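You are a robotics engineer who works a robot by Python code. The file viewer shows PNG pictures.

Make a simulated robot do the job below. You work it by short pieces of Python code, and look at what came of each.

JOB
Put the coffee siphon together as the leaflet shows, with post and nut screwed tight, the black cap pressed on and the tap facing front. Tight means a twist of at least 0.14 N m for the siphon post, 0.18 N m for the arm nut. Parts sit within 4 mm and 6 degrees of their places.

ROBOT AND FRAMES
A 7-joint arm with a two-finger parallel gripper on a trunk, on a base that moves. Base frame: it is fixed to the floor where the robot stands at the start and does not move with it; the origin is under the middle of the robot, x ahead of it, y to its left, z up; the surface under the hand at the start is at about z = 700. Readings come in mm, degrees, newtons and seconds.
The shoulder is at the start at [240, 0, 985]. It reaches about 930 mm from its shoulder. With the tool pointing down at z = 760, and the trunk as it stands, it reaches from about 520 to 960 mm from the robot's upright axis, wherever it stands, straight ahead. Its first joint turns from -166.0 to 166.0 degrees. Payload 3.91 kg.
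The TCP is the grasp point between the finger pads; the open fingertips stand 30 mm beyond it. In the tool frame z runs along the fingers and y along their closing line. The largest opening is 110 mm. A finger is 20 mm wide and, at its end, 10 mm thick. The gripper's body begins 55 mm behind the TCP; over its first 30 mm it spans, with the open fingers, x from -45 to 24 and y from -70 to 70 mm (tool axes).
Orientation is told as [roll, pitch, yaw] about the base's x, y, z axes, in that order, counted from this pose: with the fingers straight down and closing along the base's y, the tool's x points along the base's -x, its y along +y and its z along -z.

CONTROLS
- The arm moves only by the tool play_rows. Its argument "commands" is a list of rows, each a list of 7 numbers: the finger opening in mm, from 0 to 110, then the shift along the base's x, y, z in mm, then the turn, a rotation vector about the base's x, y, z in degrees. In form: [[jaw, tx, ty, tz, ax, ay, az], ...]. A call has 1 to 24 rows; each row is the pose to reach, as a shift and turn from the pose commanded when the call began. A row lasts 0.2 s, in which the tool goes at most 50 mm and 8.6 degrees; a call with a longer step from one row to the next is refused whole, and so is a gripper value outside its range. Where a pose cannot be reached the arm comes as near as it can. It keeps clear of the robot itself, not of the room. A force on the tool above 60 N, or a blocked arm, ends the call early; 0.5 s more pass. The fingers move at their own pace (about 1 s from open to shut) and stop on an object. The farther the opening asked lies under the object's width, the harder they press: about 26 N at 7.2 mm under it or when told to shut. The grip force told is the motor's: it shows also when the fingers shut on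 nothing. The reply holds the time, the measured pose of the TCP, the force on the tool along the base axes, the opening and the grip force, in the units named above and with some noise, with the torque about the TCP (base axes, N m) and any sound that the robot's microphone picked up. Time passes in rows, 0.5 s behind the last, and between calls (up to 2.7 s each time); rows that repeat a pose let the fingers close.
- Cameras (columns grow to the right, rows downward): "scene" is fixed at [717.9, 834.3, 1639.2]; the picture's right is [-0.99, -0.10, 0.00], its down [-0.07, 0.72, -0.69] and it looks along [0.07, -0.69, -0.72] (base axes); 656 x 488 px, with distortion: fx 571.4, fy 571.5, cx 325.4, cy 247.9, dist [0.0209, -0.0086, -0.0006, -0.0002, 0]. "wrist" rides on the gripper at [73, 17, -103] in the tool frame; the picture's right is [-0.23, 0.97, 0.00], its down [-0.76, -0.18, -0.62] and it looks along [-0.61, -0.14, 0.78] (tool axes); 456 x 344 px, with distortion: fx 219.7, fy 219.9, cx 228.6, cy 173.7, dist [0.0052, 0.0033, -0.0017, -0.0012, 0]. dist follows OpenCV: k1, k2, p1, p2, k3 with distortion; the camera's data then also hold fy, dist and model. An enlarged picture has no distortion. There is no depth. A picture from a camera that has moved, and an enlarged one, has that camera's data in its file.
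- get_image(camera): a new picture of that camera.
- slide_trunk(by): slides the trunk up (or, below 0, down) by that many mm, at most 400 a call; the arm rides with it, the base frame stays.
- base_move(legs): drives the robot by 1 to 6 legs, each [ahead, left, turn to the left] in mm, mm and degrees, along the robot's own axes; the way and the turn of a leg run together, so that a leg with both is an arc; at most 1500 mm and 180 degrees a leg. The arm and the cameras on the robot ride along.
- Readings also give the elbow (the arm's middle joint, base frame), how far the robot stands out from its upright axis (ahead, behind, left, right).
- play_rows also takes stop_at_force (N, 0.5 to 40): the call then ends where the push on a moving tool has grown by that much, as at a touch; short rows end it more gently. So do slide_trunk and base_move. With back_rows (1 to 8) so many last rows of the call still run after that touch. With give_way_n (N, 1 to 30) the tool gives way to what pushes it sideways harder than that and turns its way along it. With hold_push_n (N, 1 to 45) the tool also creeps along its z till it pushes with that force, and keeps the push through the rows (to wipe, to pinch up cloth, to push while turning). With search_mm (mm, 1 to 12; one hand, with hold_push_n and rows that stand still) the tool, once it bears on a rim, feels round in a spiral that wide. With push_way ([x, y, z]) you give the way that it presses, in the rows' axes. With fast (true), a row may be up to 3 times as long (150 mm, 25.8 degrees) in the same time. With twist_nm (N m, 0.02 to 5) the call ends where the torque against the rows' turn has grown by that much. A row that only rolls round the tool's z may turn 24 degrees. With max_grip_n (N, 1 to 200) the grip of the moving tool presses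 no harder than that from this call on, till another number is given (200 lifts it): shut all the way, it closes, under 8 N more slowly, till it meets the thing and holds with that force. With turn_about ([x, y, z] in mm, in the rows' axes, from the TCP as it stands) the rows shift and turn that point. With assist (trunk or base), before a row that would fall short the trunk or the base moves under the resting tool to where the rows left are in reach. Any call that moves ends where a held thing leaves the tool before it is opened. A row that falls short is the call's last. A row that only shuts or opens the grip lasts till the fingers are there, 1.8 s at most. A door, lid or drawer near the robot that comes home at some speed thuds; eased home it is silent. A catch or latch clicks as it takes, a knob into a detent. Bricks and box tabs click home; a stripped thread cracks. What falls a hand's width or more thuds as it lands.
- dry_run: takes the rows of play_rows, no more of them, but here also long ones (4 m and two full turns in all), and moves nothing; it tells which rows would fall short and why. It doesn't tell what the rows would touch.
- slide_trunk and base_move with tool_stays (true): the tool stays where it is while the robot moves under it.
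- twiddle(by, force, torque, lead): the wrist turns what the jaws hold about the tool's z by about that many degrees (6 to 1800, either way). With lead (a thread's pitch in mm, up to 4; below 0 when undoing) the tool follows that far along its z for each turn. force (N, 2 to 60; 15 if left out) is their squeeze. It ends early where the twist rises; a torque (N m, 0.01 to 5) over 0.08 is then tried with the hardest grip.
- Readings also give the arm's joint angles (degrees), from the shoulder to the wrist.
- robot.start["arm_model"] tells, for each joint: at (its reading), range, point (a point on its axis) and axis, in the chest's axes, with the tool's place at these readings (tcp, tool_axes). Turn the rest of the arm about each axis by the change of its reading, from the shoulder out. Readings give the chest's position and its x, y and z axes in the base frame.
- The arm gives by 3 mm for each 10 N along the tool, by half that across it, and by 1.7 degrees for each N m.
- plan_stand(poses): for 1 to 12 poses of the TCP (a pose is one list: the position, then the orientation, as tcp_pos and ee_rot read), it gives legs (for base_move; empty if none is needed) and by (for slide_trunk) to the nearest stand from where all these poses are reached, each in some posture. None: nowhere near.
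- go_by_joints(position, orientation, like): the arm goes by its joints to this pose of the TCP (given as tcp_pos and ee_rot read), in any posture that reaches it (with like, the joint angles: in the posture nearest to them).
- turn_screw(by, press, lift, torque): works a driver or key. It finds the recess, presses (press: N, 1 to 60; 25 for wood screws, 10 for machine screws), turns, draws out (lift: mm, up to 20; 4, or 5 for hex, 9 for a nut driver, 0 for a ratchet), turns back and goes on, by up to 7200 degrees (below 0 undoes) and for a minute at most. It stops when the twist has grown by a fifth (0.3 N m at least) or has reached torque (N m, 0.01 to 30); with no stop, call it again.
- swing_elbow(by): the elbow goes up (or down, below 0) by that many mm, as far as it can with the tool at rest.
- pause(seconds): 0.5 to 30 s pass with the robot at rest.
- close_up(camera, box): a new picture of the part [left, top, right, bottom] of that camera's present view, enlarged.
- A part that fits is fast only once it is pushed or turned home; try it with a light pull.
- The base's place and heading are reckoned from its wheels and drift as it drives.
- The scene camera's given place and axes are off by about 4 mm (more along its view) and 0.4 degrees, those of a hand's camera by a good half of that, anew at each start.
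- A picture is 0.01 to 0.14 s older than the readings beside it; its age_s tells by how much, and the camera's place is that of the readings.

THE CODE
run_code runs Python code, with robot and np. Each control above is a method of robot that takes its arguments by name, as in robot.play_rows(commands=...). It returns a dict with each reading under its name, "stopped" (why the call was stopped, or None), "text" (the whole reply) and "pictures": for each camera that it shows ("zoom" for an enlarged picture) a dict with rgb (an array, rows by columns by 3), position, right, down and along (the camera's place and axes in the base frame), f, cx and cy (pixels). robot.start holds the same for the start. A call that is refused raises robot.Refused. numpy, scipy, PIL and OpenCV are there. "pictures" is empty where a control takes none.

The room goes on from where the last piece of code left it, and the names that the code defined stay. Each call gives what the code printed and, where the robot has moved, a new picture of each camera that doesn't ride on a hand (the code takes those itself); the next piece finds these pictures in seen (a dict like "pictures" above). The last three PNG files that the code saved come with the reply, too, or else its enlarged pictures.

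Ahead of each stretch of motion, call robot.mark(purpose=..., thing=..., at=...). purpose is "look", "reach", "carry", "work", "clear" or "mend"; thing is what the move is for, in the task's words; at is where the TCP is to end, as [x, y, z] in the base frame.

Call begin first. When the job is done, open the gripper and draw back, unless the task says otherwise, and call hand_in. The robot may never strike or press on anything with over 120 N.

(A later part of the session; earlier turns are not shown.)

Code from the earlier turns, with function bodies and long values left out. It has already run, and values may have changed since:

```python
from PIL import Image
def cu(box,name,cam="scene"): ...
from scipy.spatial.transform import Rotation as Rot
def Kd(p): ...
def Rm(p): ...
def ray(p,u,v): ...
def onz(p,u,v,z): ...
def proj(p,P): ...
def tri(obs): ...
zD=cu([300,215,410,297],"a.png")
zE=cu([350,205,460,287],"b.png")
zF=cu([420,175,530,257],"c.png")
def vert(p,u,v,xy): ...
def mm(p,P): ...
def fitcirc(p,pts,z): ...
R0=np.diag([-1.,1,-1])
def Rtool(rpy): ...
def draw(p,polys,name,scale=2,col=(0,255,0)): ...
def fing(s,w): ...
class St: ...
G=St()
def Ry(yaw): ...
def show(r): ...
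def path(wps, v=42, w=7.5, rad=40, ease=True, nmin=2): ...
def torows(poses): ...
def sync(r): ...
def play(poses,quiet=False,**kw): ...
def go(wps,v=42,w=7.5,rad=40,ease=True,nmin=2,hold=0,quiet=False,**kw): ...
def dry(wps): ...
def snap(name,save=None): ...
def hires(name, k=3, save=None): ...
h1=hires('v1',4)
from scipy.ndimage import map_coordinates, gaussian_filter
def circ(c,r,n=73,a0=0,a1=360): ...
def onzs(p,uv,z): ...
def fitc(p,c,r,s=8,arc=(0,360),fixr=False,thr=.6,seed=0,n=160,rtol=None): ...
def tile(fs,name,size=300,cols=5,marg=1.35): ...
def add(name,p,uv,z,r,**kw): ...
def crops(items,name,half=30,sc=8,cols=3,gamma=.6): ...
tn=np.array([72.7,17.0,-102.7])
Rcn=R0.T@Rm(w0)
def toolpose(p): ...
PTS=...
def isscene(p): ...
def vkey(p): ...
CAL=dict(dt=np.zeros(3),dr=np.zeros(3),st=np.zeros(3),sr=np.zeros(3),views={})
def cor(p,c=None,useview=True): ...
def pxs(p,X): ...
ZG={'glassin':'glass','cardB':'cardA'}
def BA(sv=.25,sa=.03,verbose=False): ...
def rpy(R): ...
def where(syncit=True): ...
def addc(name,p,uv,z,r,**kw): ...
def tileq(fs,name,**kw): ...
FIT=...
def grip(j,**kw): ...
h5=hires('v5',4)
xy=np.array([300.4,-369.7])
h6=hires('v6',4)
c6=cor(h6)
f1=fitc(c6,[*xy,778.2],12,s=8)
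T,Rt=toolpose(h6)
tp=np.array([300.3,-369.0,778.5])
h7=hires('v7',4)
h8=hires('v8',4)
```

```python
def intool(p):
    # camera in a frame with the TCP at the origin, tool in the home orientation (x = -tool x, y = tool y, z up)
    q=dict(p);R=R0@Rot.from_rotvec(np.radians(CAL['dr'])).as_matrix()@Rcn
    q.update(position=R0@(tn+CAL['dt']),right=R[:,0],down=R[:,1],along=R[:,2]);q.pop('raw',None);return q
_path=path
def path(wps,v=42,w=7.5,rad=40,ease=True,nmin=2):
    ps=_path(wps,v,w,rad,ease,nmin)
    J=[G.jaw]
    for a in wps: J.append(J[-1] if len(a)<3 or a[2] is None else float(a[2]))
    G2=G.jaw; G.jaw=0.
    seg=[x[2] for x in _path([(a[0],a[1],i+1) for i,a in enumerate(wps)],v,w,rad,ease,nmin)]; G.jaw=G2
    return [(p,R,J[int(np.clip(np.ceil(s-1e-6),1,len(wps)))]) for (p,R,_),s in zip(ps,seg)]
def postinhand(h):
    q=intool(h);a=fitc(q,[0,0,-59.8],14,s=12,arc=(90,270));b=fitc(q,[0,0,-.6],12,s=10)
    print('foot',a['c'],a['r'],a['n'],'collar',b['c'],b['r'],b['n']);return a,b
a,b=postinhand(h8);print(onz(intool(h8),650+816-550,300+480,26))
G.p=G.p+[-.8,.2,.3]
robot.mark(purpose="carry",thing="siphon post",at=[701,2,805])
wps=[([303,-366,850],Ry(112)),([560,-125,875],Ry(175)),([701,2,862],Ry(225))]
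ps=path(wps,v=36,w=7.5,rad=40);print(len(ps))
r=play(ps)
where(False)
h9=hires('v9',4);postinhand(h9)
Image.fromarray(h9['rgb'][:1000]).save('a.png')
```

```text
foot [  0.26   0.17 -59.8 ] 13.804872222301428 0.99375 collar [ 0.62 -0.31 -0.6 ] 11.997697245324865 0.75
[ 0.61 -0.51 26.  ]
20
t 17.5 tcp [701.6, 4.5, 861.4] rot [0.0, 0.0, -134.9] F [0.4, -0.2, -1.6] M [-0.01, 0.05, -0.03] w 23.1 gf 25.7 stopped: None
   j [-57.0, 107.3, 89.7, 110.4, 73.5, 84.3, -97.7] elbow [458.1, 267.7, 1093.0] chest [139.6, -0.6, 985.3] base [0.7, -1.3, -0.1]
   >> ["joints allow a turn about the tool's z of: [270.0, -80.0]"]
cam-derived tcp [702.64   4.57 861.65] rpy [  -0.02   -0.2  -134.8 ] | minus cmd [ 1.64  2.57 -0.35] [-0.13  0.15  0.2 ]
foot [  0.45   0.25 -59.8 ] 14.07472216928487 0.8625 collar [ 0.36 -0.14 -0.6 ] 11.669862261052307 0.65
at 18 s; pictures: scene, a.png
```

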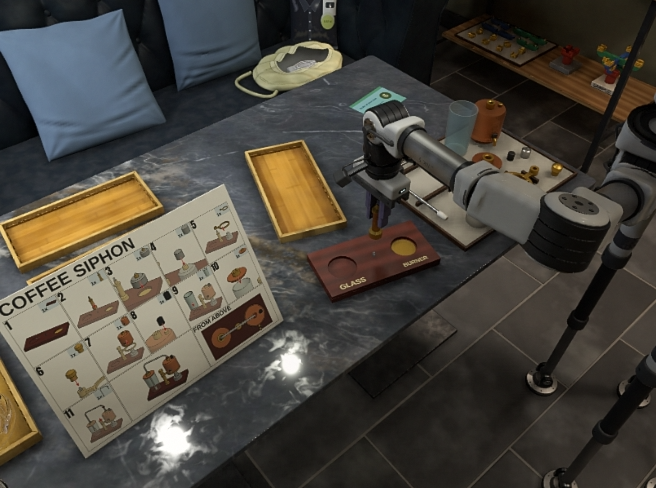

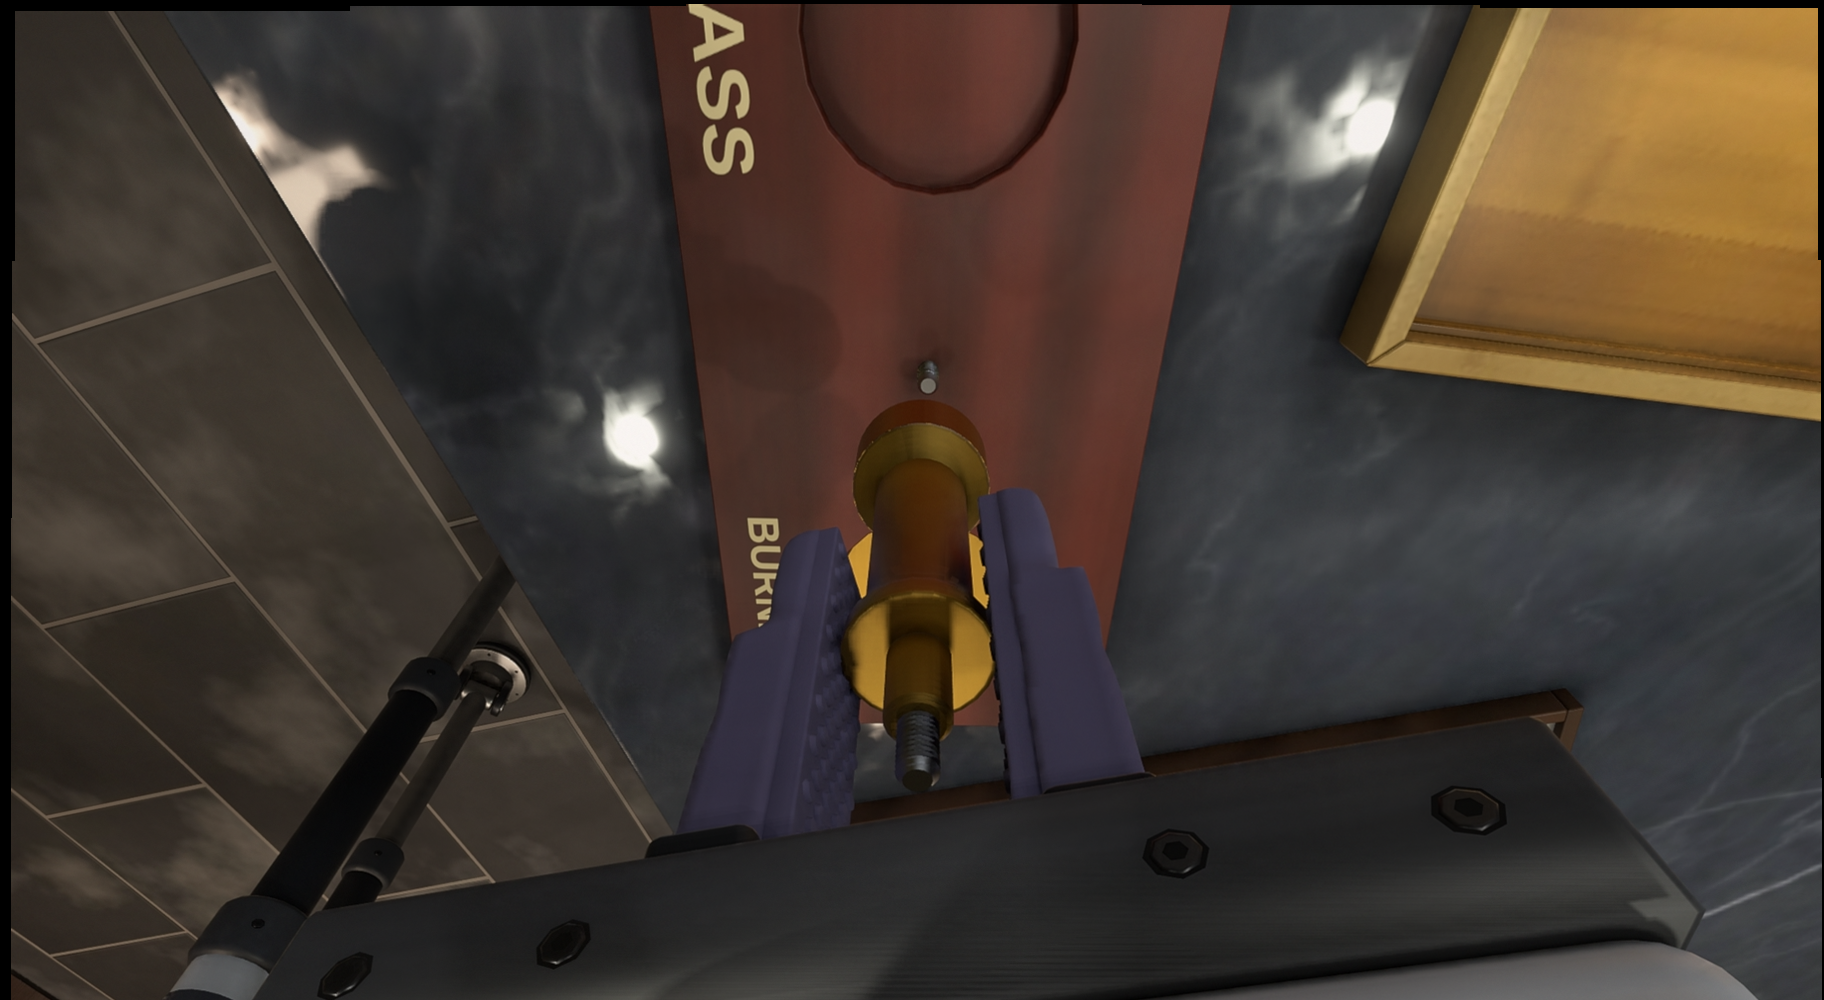

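```python
n0=len(FIT)
addc('grec',h9,(940,20),720,33,s=12)
addc('grec',zD,(253,310),720,33,s=8)
addc('grec',h1,(1757,848),720,33,s=6)
addc('brec',zE,(321,244),720,30,s=8)
addc('brec',h1,(1682,709),720,30,s=6)
addc('studtop',h9,(928,385),732,2,s=3)
addc('hub',h5,(1028,357),734.2,11,s=5)
addc('boss',h5,(584,222),730.4,15,s=5)
addc('lid',h5,(596,200),716.2,38,s=8)
tileq(FIT[n0:],'a.png')
zS=cu([340,205,420,265],"b.png")
crops([(h9,928,378),(h1,1730,795),(zD,440,235)],'c.png',half=25,sc=10)
```

```text
grec v9 [765.57  39.3  720.  ] 31.52 0.43
grec scene [765.54  39.72 720.  ] 31.68 0.97
grec v1 [765.37  40.64 720.  ] 31.25 0.76
brec scene [636.06 -37.16 720.  ] 28.99 0.99
brec v1 [635.98 -36.16 720.  ] 28.9 1.0
studtop v9 [700.76   0.82 732.  ] 2.03 1.0
hub v5 [ 317.89 -325.46  734.2 ] 11.08 0.97
boss v5 [ 428.14 -364.36  730.4 ] 15.1 1.0
lid v5 [ 428.23 -364.35  716.2 ] 38.23 0.43
at 18 s; pictures: a.png, b.png, c.png
```

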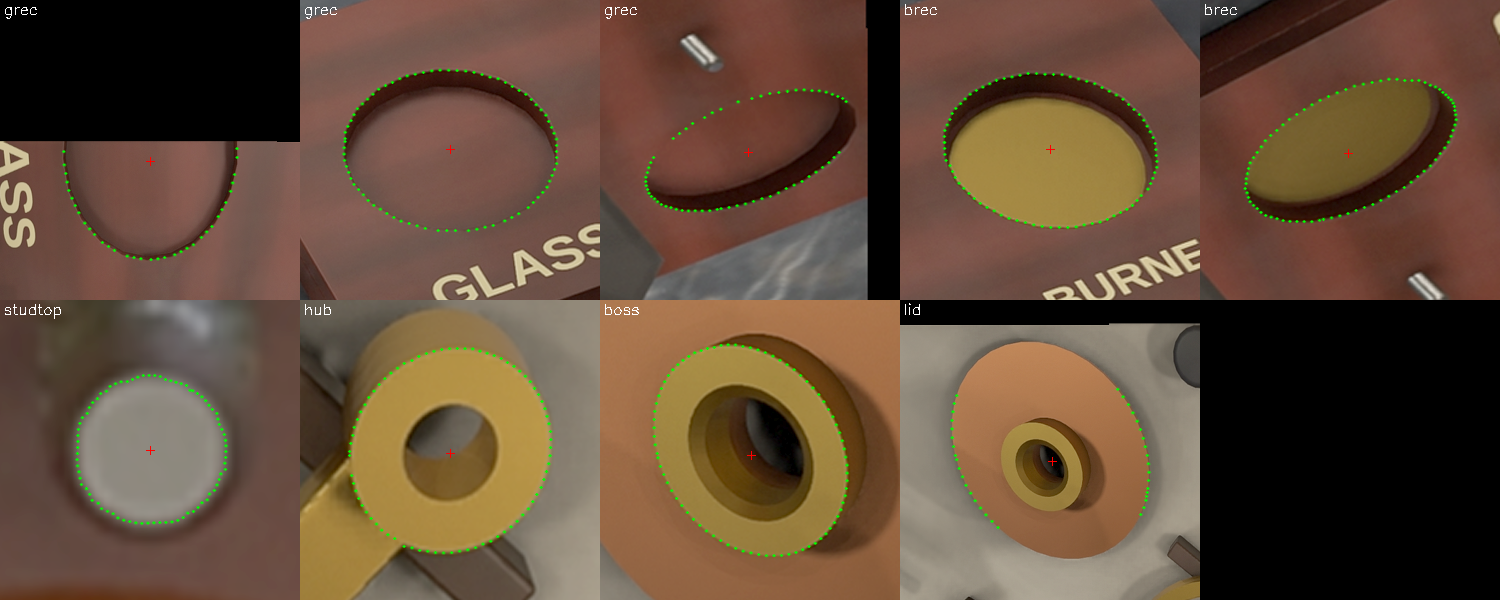

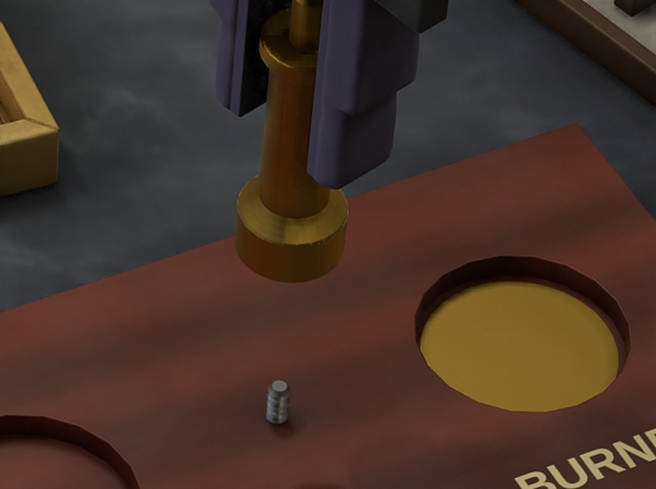

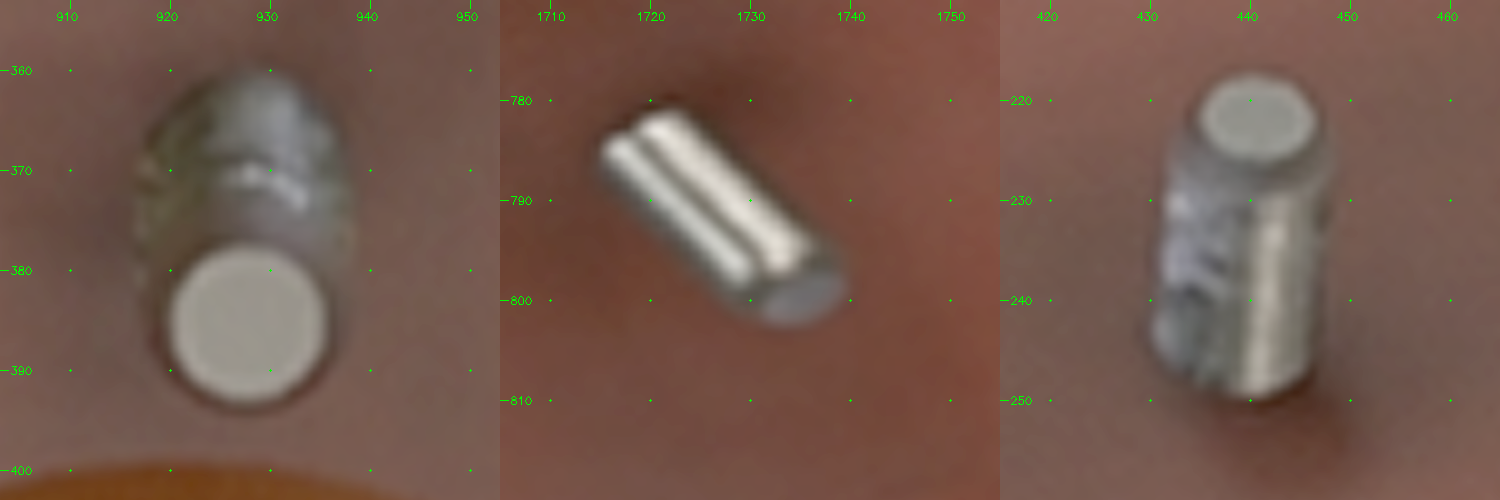

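```python
FIT=[f for f in FIT if f['name']!='studtop']
PTS['stud']=[(h9,927.8,385.4),(h1,1735.2,799.6),(zD,440.6,221.8)]
ZG['brec']='grec'
B=BA(sv=.7,sa=.08)
def truepose(h):
    q=cor(h);R=Rm(q)@(Rot.from_rotvec(np.radians(CAL['dr'])).as_matrix()@Rcn).T
    return q['position']-R@(tn+CAL['dt']),R
T,Rt=truepose(h9);print(T,rpy(Rt))
def tool2world(X,T,Rt): return T+Rt@R0@np.array(X,float)
bot=tool2world([.3,.3,-74.8],T,Rt);print('post bottom',bot)
cS=cor(zS);f=fitc(cS,tool2world([.3,.3,-59.8],T,Rt),14,s=8);print(tool2world([.3,.3,-59.8],T,Rt),f['c'],f['r'],f['n']);tile([f],'a.png',cols=1)
```

```text
cost 37.728648029523036
dt [ 4.43  0.96 -6.05]; dr [ 0.24  0.11 -0.13]; st [-0.77  6.81 -6.68]; sr [-0.48 -0.05 -0.3 ]; fing [ 9.7   0.87 30.  ]; ('xy', 'post') [ 300.76 -369.34]; ('z', 'collar') [778.51]; ('r', 'collar') [12.01]; view [-0.21 -0.1   1.26 -0.04 -0.01 -0.04]; ('xy', 'hub') [ 317.38 -325.68]; ('z', 'hub') [734.55]; ('r', 'hub') [11.04]; view [ 0.6  -0.6   0.02 -0.04 -0.02 -0.06]; ('xy', 'boiler') [ 427.18 -484.97]; ('z', 'neck') [815.09]; ('r', 'neck') [11.04]; view [-0.29  0.2   0.07  0.04  0.04  0.03]; ('z', 'btop') [799.13]; ('r', 'btop') [40.04]; ('xy', 'lid') [ 427.24 -364.6 ]; ('z', 'boss') [730.76]; ('r', 'boss') [15.05]; ('z', 'lid') [716.68]; ('r', 'lid') [38.03]; ('xy', 'ring') [ 370.47 -272.47]; ('z', 'ring') [726.59]; ('r', 'ring') [44.04]; ('xy', 'glass') [ 505.1  -414.08]; ('z', 'glass') [837.1]; ('r', 'glass') [36.04]; ('r', 'glassin') [33.02]; view [ 0.47  0.04 -0.75  0.04 -0.01  0.01]; ('z', 'pfoot') [719.52]; ('r', 'pfoot') [13.94]; ('xy', 'grec') [765.49  39.72]; ('z', 'grec') [720.73]; ('r', 'grec') [31.51]; view [-0.09  0.36  0.14  0.02  0.01 -0.  ]; ('xy', 'brec') [636.21 -37.03]; ('r', 'brec') [28.92]; view [-0.41 -0.07 -0.38 -0.01  0.04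 -0.01]; ('xy', 'tray corner') [ 427.51 -576.56]; ('z', 'tray corner') [710.61]; ('xy', 'tube tip') [ 515.28 -320.41]; ('z', 'tube tip') [723.43]; ('xy', 'fil') [ 558.46 -151.2 ]; ('z', 'fil') [723.5]; ('z', 'ptop') [805.05]; ('xy', 'filler') [ 400.82 -494.74]; ('z', 'filler') [806.36]; ('xy', 'cardA') [ 719.26 -544.11]; ('z', 'cardA') [700.19]; ('xy', 'cardB') [ 801.38 -600.28]; ('xy', 'block') [ 483.2  -309.05]; ('z', 'block') [716.57]; ('xy', 'cap') [ 363.7  -394.23]; ('z', 'cap') [726.16]; ('xy', 'snuff') [ 324.17 -410.92]; ('z', 'snuff') [730.63]; ('xy', 'floor') [  494.15 -1012.81]; ('z', 'floor') [-0.]; ('xy', 'nut') [ 258.47 -343.52]; ('z', 'nut') [736.77]; ('xy', 'tc2') [ 201.35 -351.1 ]; ('z', 'tc2') [711.95]; ('xy', 'stud') [700.87   1.37]; ('z', 'stud') [733.12]
sd dt [0.33 0.22 0.68] [0.06 0.07 0.06]
[702.54   4.96 861.79] [  -0.04   -0.19 -134.8 ]
post bottom [702.34   4.4  786.99]
[702.38   4.43 801.99] [701.81   3.1  801.99] 13.615901128881013 0.575
at 18 s; pictures: a.png
```

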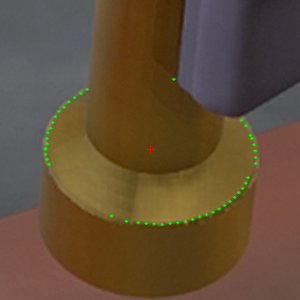

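```python
G.p=np.array([702.3,4.6,861.7])
tp=G.p+[-1.4,-2.9,-51]
r=go([(tp+[0,0,25],None),(tp,None)],v=16,hold=1)
T,Rt=where(False)
zS=cu([345,220,405,265],"b.png");cS=cor(zS)
X=tool2world([.3,.3,-59.8],T,Rt)
f=fitc(cS,X,14,s=8,fixr=True);print(X,f['c'],f['r'],f['n']);
draw(cS,[circ([700.87,1.37,X[2]],14),circ([700.87,1.37,X[2]-15],14),circ([700.87,1.37,720.7],3)],'a.png',2)
```

```text
t 18.9 tcp [701.5, 0.3, 811.0] rot [0.0, 0.0, -135.0] F [-0.8, 0.7, -2.2] M [0.01, 0.01, 0.04] w 23.1 gf 25.5 stopped: None
   j [-55.9, 104.1, 95.1, 111.8, 78.6, 80.2, -99.3] elbow [464.3, 270.4, 1068.8] chest [139.7, -0.6, 985.3] base [0.7, -1.3, -0.1]
   >> ["joints allow a turn about the tool's z of: [270.0, -80.0]"]
cam-derived tcp [700.64   0.66 810.62] rpy [   0.05   -0.02 -134.94] | minus cmd [-0.26 -1.04 -0.08] [-0.05 -0.02  0.06]
[700.65   0.19 750.82] [701.2    0.48 750.82] 14 0.50625
at 19 s; pictures: scene, b.png, a.png
```

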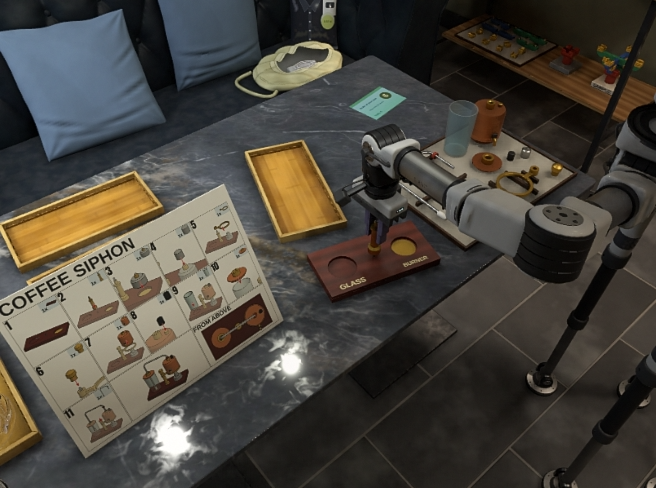

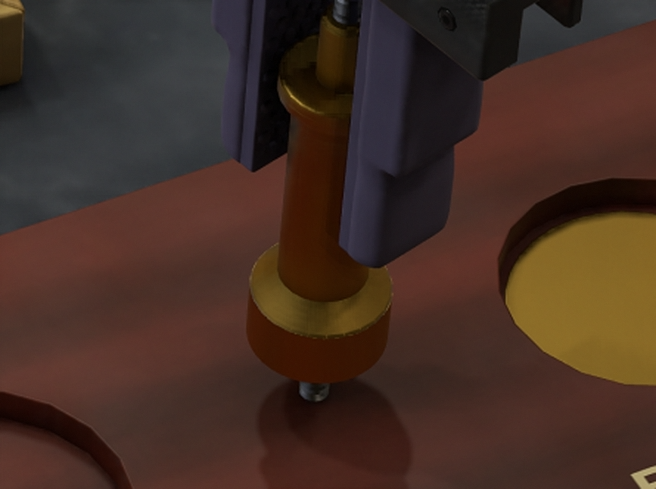

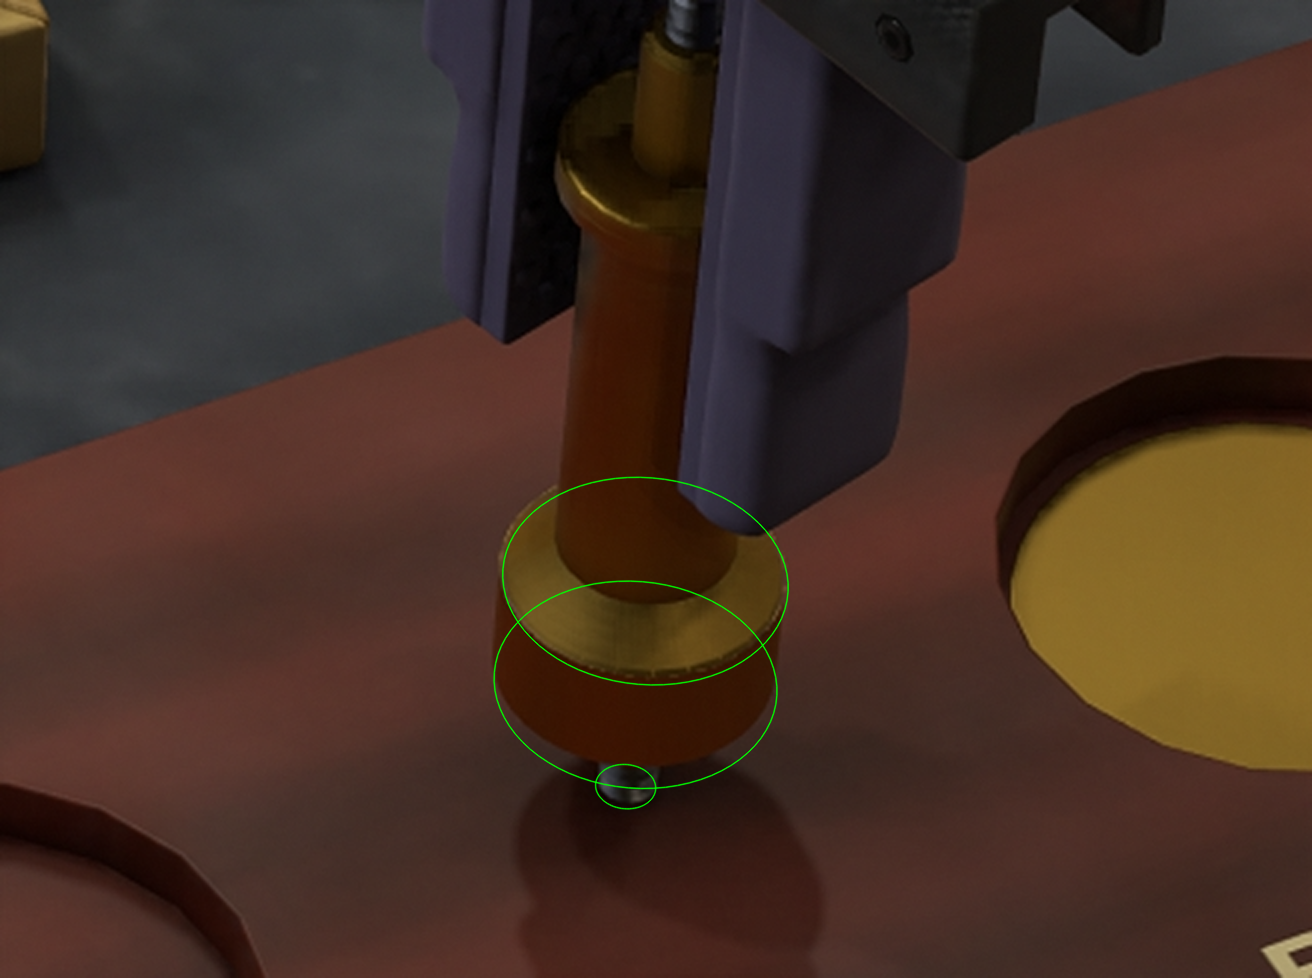

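```python
tp=G.p+[-.4,.9,0]
r=play([(tp+[0,0,-d],G.R.copy(),0.) for d in np.arange(1.5,16.6,1.5)],stop_at_force=4)
T,Rt=where(False)
h10=hires('v10',4);postinhand(h10)
zS=cu([345,220,405,265],"b.png")
```

```text
t 21.6 tcp [699.5, 1.2, 796.3] rot [0.0, -0.1, -135.2] F [0.9, -0.4, -2.9] M [-0.01, 0.03, -0.04] w 23.1 gf 26.1 stopped: stopped in row 11: the force on the tool changed by as much as was asked; the commanded pose now lies on the row's line, as far along as the tool got
   j [-55.6, 103.2, 96.5, 112.1, 79.9, 79.1, -99.7] elbow [466.2, 273.4, 1062.0] chest [139.8, -0.6, 985.3] base [0.7, -1.3, -0.1]
   >> ["joints allow a turn about the tool's z of: [270.0, -80.0]", "stopped in row 11: the force on the tool changed by as much as was asked; the commanded pose now lies on the row's line, as far along as the tool got"]
cam-derived tcp [701.59   0.32 796.74] rpy [   0.05    0.04 -134.83] | minus cmd [ 2.09 -0.88  0.44] [ 0.06 -0.13  0.37]
foot [  0.36  -0.24 -59.8 ] 14.31125745913412 0.89375 collar [ 0.36 -0.12 -0.6 ] 11.631340195004299 0.5875
at 22 s; pictures: scene, b.png
```

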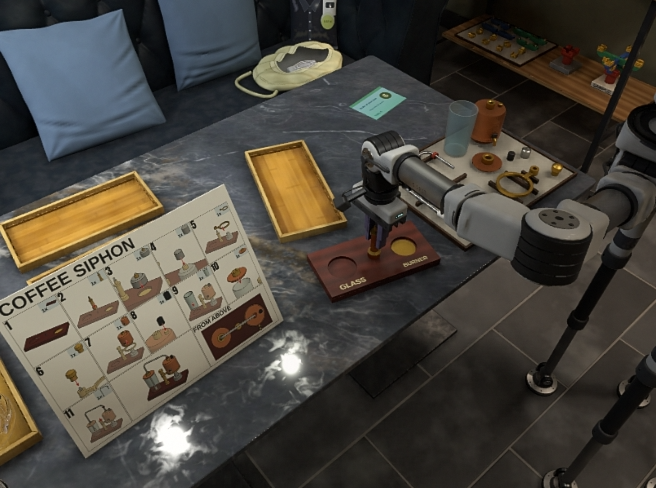

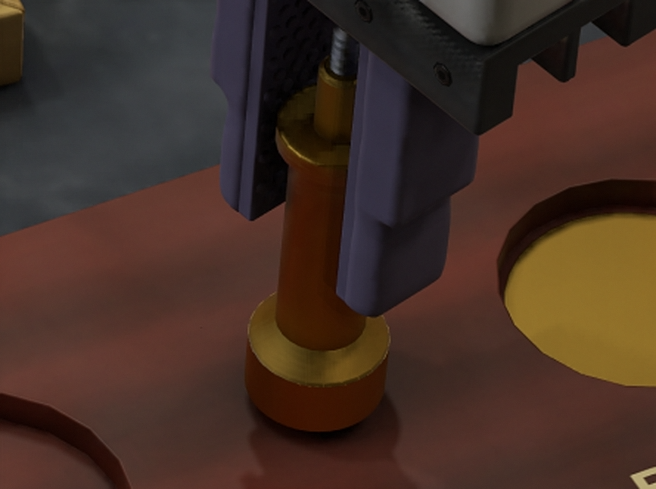

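```python
robot.mark(purpose="work",thing="siphon post",at=[701,1,793])
def turn(deg,step,**kw):
    n=int(round(abs(deg)/step))
    rows=[[G.jaw,0,0,0,0,0,deg*(i+1)/n] for i in range(n)]
    r=robot.play_rows(commands=rows,**kw);G.last=r;sync(r);show(r);print(r['text'].split('\n')[-4:]);return r
r=turn(-180,12,hold_push_n=6,twist_nm=0.2)
T,Rt=where(False)
zS=cu([345,220,405,265],"b.png")
```

```text
t 25.0 tcp [700.4, 0.6, 797.1] rot [-0.1, -0.1, 45.2] F [3.5, -1.6, 3.1] M [0.05, 0.07, 0.04] w 23.1 gf 25.9 stopped: None
   j [-56.2, 96.6, 92.1, 112.1, 84.7, 85.5, 79.2] elbow [469.6, 277.9, 1023.2] chest [139.7, -0.7, 985.3] base [0.8, -1.3, -0.1]
['robot x, y, heading: [0.8, -1.3, -0.1]', 'stands out: [757.0, 340.0, 348.0, 340.0]', 'chest position: [139.7, -0.7, 985.3]', 'chest axes: [[1.0, 0.0, 0.0], [0.0, 1.0, 0.0001], [0.0, -0.0001, 1.0]]']
cam-derived tcp [702.2   -0.57 796.65] rpy [-0.05 -0.03 45.33] | minus cmd [ 1.8  -1.17 -0.45] [-0.01  0.09  0.13]
at 25 s; pictures: scene, b.png
```

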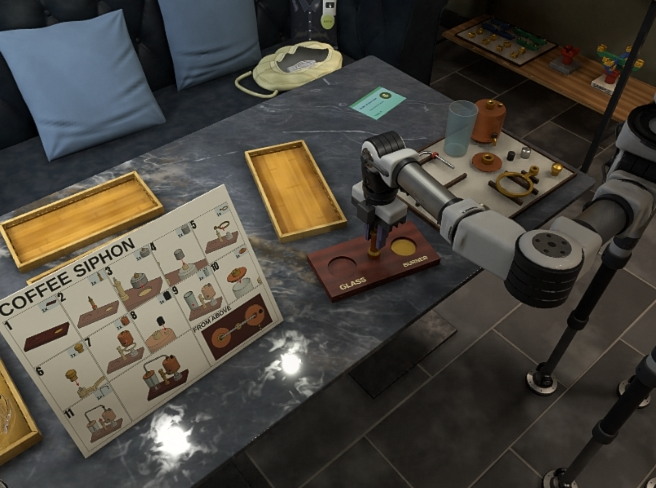

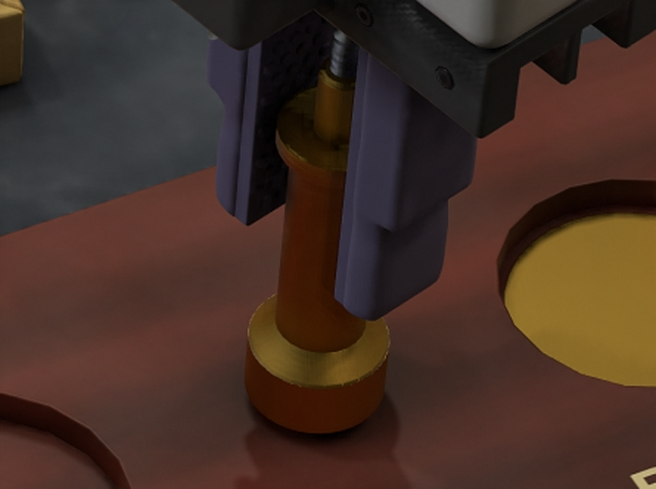

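```python
def footz(save=None):
    z=robot.close_up(camera="scene",box=[345,220,405,265])["pictures"]["zoom"];c=cor(z)
    if save: Image.fromarray(z['rgb']).save(save)
    g=gaussian_filter(z['rgb'].astype(float),(1,1,0))[:,305:325].mean(1)
    d=np.abs(np.gradient(g[:,1]));k=370+np.argmax(d[370:410]);k=k+.5*(d[k-1]-d[k+1])/(d[k-1]-2*d[k]+d[k+1])
    zz=np.linspace(725,745,201);v=[proj(c,circ([700.87,1.37,a],14))[:,1].max() for a in zz]
    return np.interp(k,v[::-1],zz[::-1])
print(footz())
r=turn(-84,14,hold_push_n=6,twist_nm=0.2)
print(footz())
def rewind(deg,opening,shift=(0,0,0),step=22):
    n=int(np.ceil(deg/step));s=list(shift)
    rows=[[opening,0,0,0,0,0,0]]+[[opening,*s,0,0,0]]+[[opening,*s,0,0,deg*(i+1)/n] for i in range(n)]+[[opening,*s,0,0,deg],[0,*s,0,0,deg],[0,*s,0,0,deg]]
    r=robot.play_rows(commands=rows);G.last=r;sync(r);G.jaw=0.;show(r);print(r['text'].split('\n')[-6:]);return r
if not r['stopped']:
    r=rewind(325,38,(.3,-.15,1.0))
    print(footz('a.png'))
```

```text
738.2738597192687
t 26.6 tcp [701.1, 0.4, 795.5] rot [0.1, -0.1, -38.9] F [3.0, -3.6, 3.5] M [-0.2, 0.11, 0.06] w 23.2 gf 26.0 stopped: None
   j [-56.1, 94.9, 91.0, 112.1, 86.0, 87.2, 163.2] elbow [469.6, 279.5, 1015.8] chest [139.0, -0.5, 986.7] base [0.7, -1.3, -0.1]
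['robot x, y, heading: [0.7, -1.3, -0.1]', 'stands out: [755.0, 340.0, 347.0, 340.0]', 'chest position: [139.0, -0.5, 986.7]', 'chest axes: [[1.0, 0.0, 0.0001], [0.0, 1.0, 0.0001], [-0.0001, -0.0001, 1.0]]']
738.03459107206
t 32.1 tcp [700.5, 0.3, 794.0] rot [0.0, 0.2, -74.1] F [0.9, 0.8, -0.8] M [-0.04, 0.02, 0.01] w 23.1 gf 26.1 stopped: None
   j [-54.2, 110.6, 102.7, 112.2, 74.9, 71.2, -159.2] elbow [467.8, 255.4, 1107.1] chest [140.1, 0.1, 986.6] base [0.7, -1.3, -0.1]
["joints allow a turn about the tool's z of: [330.0, -10.0]", 'trunk travel left (down, up): [-501.0, 182.0]', 'robot x, y, heading: [0.7, -1.3, -0.1]', 'stands out: [761.0, 340.0, 340.0, 340.0]', 'chest position: [140.1, 0.1, 986.6]', 'chest axes: [[1.0, 0.0, 0.0], [0.0, 1.0, 0.0], [0.0, 0.0, 1.0]]']
738.1532423823534
at 32 s; pictures: scene, a.png
```

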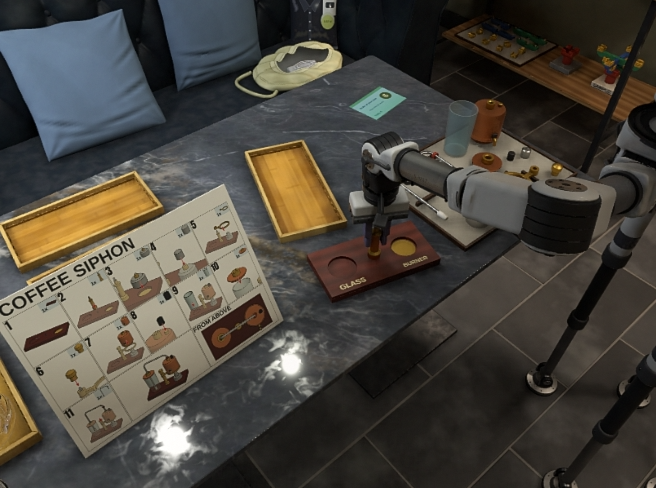

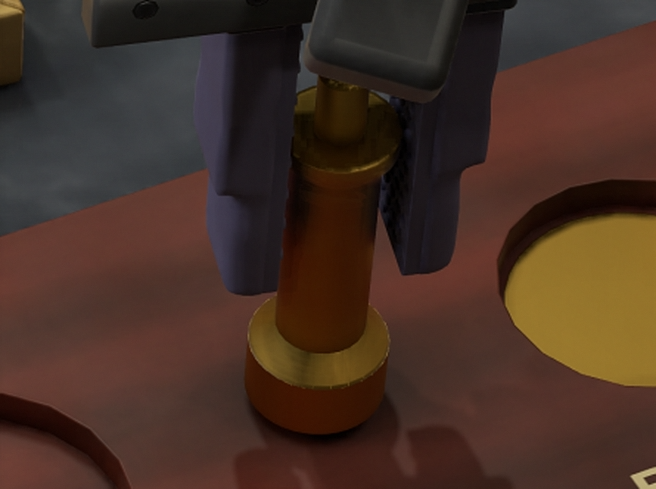

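```python
r=turn(-322,16,hold_push_n=5,twist_nm=0.2)
print(footz('a.png'))
```

```text
t 36.7 tcp [699.9, 0.8, 794.6] rot [0.1, 0.2, -36.1] F [-1.2, 0.4, 4.4] M [0.03, 0.08, 0.04] w 23.1 gf 26.0 stopped: None
   j [-56.0, 95.9, 92.3, 112.0, 85.4, 86.0, 160.4] elbow [470.1, 274.3, 1024.3] chest [139.9, 0.1, 986.7] base [0.7, -1.3, -0.1]
['robot x, y, heading: [0.7, -1.3, -0.1]', 'stands out: [753.0, 340.0, 347.0, 340.0]', 'chest position: [139.9, 0.1, 986.7]', 'chest axes: [[1.0, 0.0, 0.0004], [0.0, 1.0, 0.0], [-0.0004, 0.0, 1.0]]']
737.2292262183665
at 37 s; pictures: scene, a.png
```

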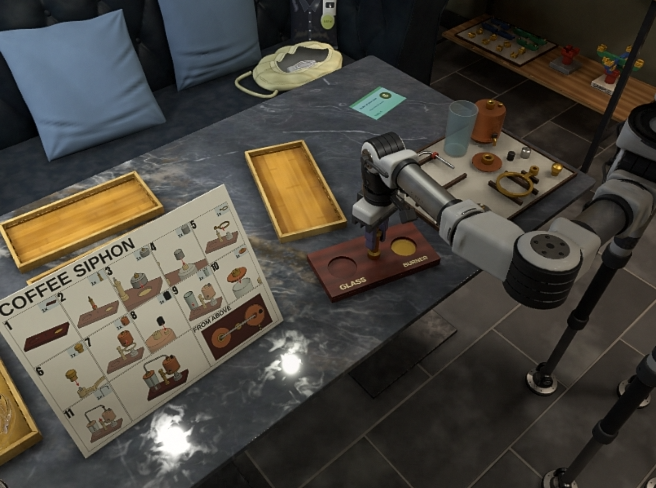

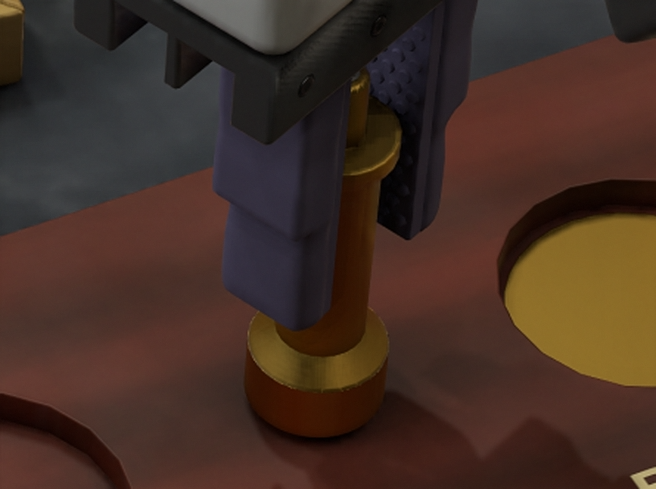

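```python
r=rewind(322,38,(0,0,.8))
r=turn(-322,16,hold_push_n=5,twist_nm=0.2)
print(footz('a.png'))
```

```text
t 42.0 tcp [700.0, 1.7, 790.8] rot [-0.1, 0.0, -73.8] F [0.6, -0.8, 0.0] M [-0.01, -0.02, 0.03] w 23.2 gf 25.8 stopped: None
   j [-54.4, 109.6, 102.1, 112.1, 75.5, 72.1, -159.5] elbow [468.4, 257.6, 1100.7] chest [140.5, 0.1, 984.8] base [0.7, -1.3, -0.1]
["joints allow a turn about the tool's z of: [330.0, -10.0]", 'trunk travel left (down, up): [-501.0, 182.0]', 'robot x, y, heading: [0.7, -1.3, -0.1]', 'stands out: [761.0, 340.0, 340.0, 340.0]', 'chest position: [140.5, 0.1, 984.8]', 'chest axes: [[1.0, 0.0, 0.0], [0.0, 1.0, 0.0], [0.0, 0.0, 1.0]]']
t 46.6 tcp [699.7, 0.5, 789.6] rot [0.0, 0.1, -36.0] F [0.1, -0.1, 4.2] M [0.0, 0.06, 0.0] w 23.2 gf 25.8 stopped: None
   j [-56.1, 95.7, 92.4, 112.1, 85.5, 85.8, 160.3] elbow [468.2, 278.2, 1020.1] chest [140.3, 0.2, 984.8] base [0.7, -1.3, -0.1]
['robot x, y, heading: [0.7, -1.3, -0.1]', 'stands out: [752.0, 340.0, 347.0, 340.0]', 'chest position: [140.3, 0.2, 984.8]', 'chest axes: [[1.0, 0.0001, 0.0003], [-0.0001, 1.0, 0.0], [-0.0003, 0.0, 1.0]]']
736.2417859351051
at 47 s; pictures: scene, a.png
```

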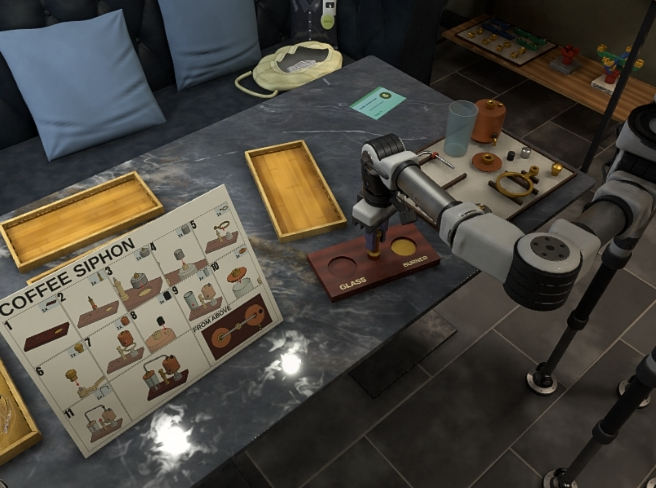

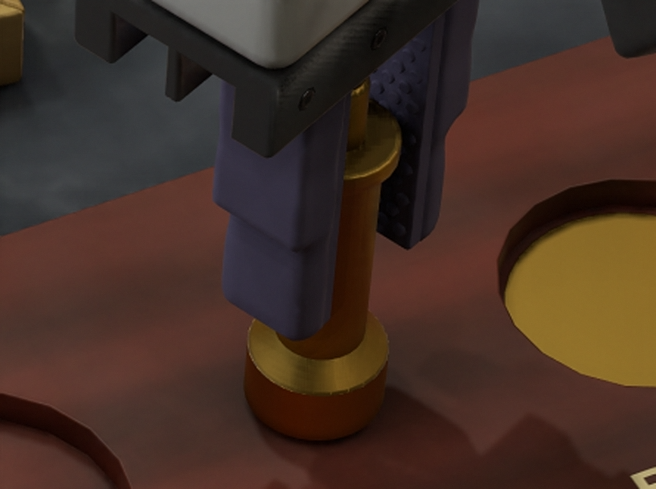

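```python
r=rewind(322,38,(0,0,4))
r=turn(-322,14,hold_push_n=8,twist_nm=0.2)
print(footz('a.png'))
```

```text
t 52.2 tcp [700.0, 0.6, 791.1] rot [0.1, 0.0, -73.9] F [0.8, 0.8, 0.2] M [-0.01, -0.03, 0.03] w 23.2 gf 25.8 stopped: None
   j [-54.3, 110.4, 102.7, 112.3, 75.2, 71.1, -159.4] elbow [466.2, 255.7, 1103.2] chest [140.3, -0.3, 986.1] base [0.7, -1.3, -0.1]
["joints allow a turn about the tool's z of: [330.0, -10.0]", 'trunk travel left (down, up): [-501.0, 182.0]', 'robot x, y, heading: [0.7, -1.3, -0.1]', 'stands out: [760.0, 340.0, 340.0, 340.0]', 'chest position: [140.3, -0.3, 986.1]', 'chest axes: [[1.0, 0.0, 0.0], [0.0, 1.0, 0.0], [0.0, 0.0, 1.0]]']
t 57.3 tcp [699.4, 0.5, 790.6] rot [0.1, 0.0, -35.9] F [0.5, 1.1, 6.2] M [0.05, 0.06, 0.04] w 23.2 gf 26.3 stopped: None
   j [-56.2, 96.1, 92.8, 112.2, 85.4, 85.2, 160.2] elbow [467.5, 275.5, 1023.0] chest [140.0, -0.2, 986.2] base [0.7, -1.3, -0.1]
['robot x, y, heading: [0.7, -1.3, -0.1]', 'stands out: [752.0, 340.0, 348.0, 340.0]', 'chest position: [140.0, -0.2, 986.2]', 'chest axes: [[1.0, 0.0001, 0.0005], [-0.0001, 1.0, 0.0], [-0.0005, 0.0, 1.0]]']
735.3911298649949
at 57 s; pictures: scene, a.png
```

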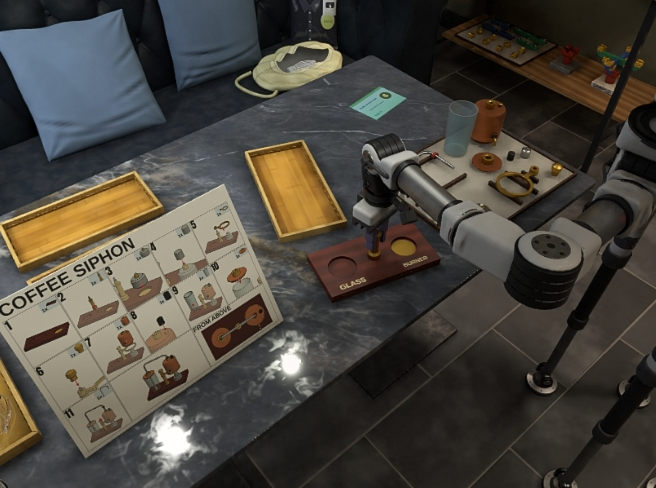

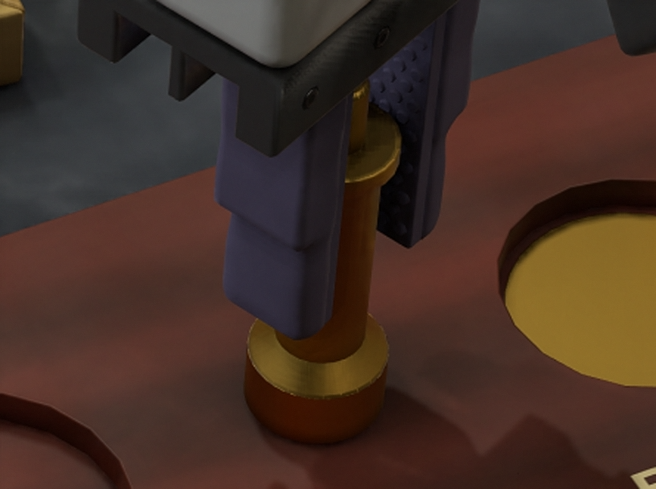

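```python
r=rewind(322,38,(0,0,3))
r=turn(-240,10,hold_push_n=10,twist_nm=0.2)
print(footz('a.png'))
```

```text
t 63.0 tcp [699.7, 1.0, 790.8] rot [0.1, 0.0, -74.3] F [1.4, -0.7, -0.2] M [0.0, -0.01, 0.01] w 23.2 gf 26.2 stopped: None
   j [-54.2, 110.5, 102.9, 112.3, 75.2, 70.9, -159.1] elbow [466.9, 255.5, 1100.6] chest [140.3, -0.3, 985.9] base [0.7, -1.3, -0.1]
["joints allow a turn about the tool's z of: [330.0, -10.0]", 'trunk travel left (down, up): [-502.0, 181.0]', 'robot x, y, heading: [0.7, -1.3, -0.1]', 'stands out: [761.0, 340.0, 340.0, 340.0]', 'chest position: [140.3, -0.3, 985.9]', 'chest axes: [[1.0, 0.0, 0.0], [0.0, 1.0, 0.0], [0.0, 0.0, 1.0]]']
t 68.0 tcp [700.8, 0.1, 789.9] rot [-0.2, 0.2, 76.8] F [0.5, 0.1, 0.6] M [0.0, -0.05, -0.2] w 23.2 gf 26.3 stopped: stopped in row 22: the torque grew by the amount asked; the commanded pose is now the measured one
   j [-56.0, 99.5, 95.1, 112.2, 83.0, 81.6, 47.9] elbow [470.5, 273.6, 1040.2] chest [140.3, -0.3, 985.7] base [0.7, -1.3, -0.1]
['stands out: [760.0, 340.0, 348.0, 340.0]', 'chest position: [140.3, -0.3, 985.7]', 'chest axes: [[1.0, 0.0, 0.0], [0.0, 1.0, 0.0], [0.0, 0.0, 1.0]]', 'stopped in row 22: the torque grew by the amount asked; the commanded pose is now the measured one']
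734.5434510181435
at 68 s; pictures: scene, a.png
```

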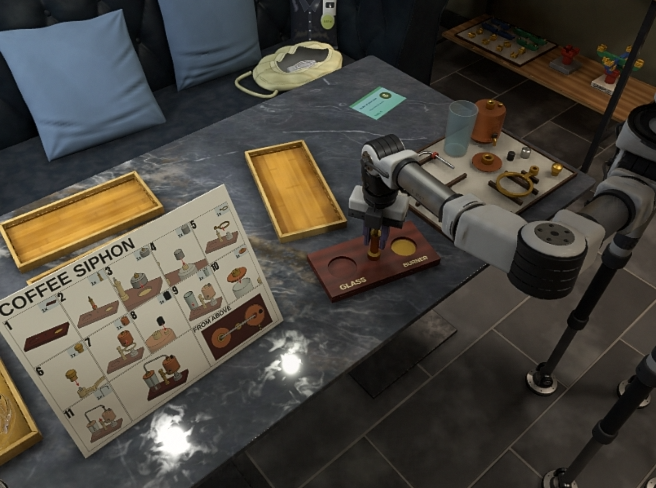

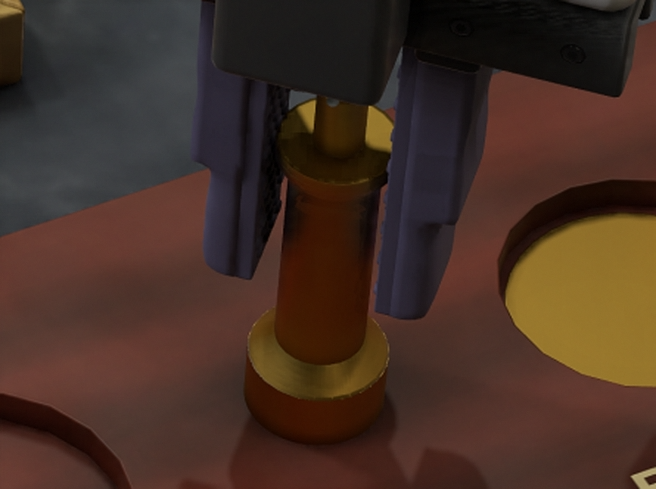

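```python
def nudge(deg,push=None,n=4,hold=3):
    rows=[[G.jaw,0,0,0,0,0,deg*(i+1)/n] for i in range(n)]+[[G.jaw,0,0,0,0,0,deg]]*hold
    kw=dict(hold_push_n=push) if push else {}
    r=robot.play_rows(commands=rows,**kw);G.last=r;sync(r);show(r);print([l for l in r['text'].split('\n') if 'mean' in l or 'sound' in l]);return r
r=nudge(-2.5,8)
print(footz('a.png'))
```

```text
t 69.5 tcp [700.8, 0.1, 789.8] rot [-0.2, 0.2, 75.2] F [1.2, -0.3, 8.3] M [-0.07, 0.09, 0.24] w 23.2 gf 25.7 stopped: None
   j [-56.0, 99.3, 95.1, 112.1, 83.1, 81.6, 49.6] elbow [470.5, 273.6, 1040.2] chest [139.8, -0.3, 986.0] base [0.7, -1.3, -0.1]
['mean force: [-0.27, -0.1, 8.22]']
734.5202070534542
at 70 s; pictures: scene, a.png
```

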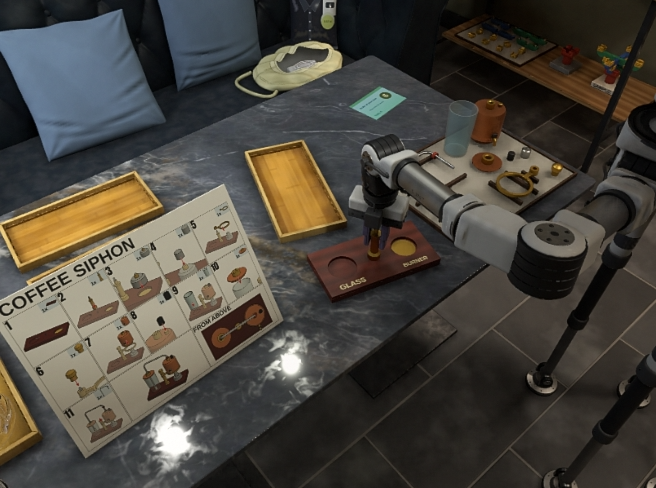

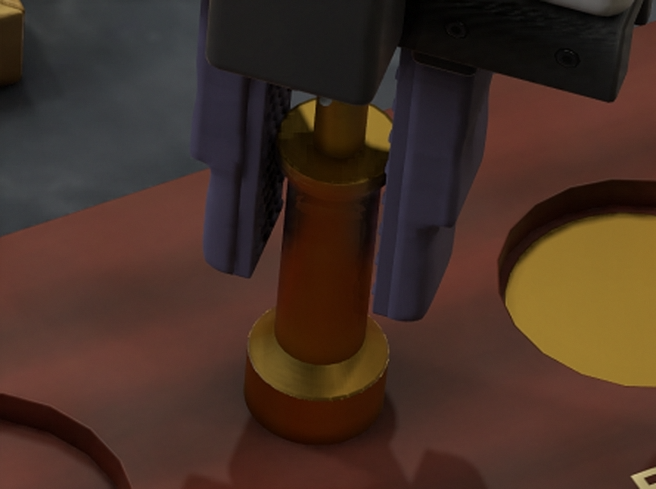

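```python
n0=len(FIT)
X=tri([(cor(h1),1559,498),(cor(zF),367,177)]);print('wick',X)
X2=tri([(cor(h1),1535,480),(cor(zF),360,208)]);print('top',X2)
print('bottom',onz(cor(zF),346,268,706))
bx=X[0][:2]
robot.mark(purpose="clear",thing="siphon post",at=[700.8,0.1,865])
r=play([(G.p.copy(),G.R.copy(),80.)]*1,quiet=True)
robot.mark(purpose="reach",thing="burner",at=[*bx,748])
r=go([([700.8,0.1,875],Ry(72)),([*bx,845],Ry(30.6))],v=40,rad=40)
where(False)
h11=hires('v11',4)
Image.fromarray(h11['rgb'][:1000]).save('a.png')
```

```text
wick (array([ 465.17, -150.92,  756.67]), array([0.2, 0.2]))
top (array([ 464.66, -151.53,  740.13]), array([0.01, 0.01]))
bottom [ 463.17 -153.72  706.  ]
   >> ['mean force: [0.25, 0.02, 0.15]', "joints allow a turn about the tool's z of: [120.0, -230.0]"]
t 74.2 tcp [464.7, -150.1, 840.6] rot [0.2, -0.3, 30.4] F [0.5, -0.6, 0.3] M [0.01, -0.01, 0.03] w 80.1 gf 0.0 stopped: None
   j [-41.8, 106.0, 81.4, 146.3, 74.1, 81.8, 45.2] elbow [521.2, 204.2, 1090.1] chest [140.3, -0.2, 985.9] base [0.7, -1.3, -0.1]
   >> ["joints allow a turn about the tool's z of: [130.0, -220.0]"]
cam-derived tcp [ 464.65 -149.51  841.82] rpy [ 0.13 -0.2  30.54] | minus cmd [-0.52  1.41 -3.18] [ 0.22 -0.11 -0.06]
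at 74 s; pictures: scene, a.png
```

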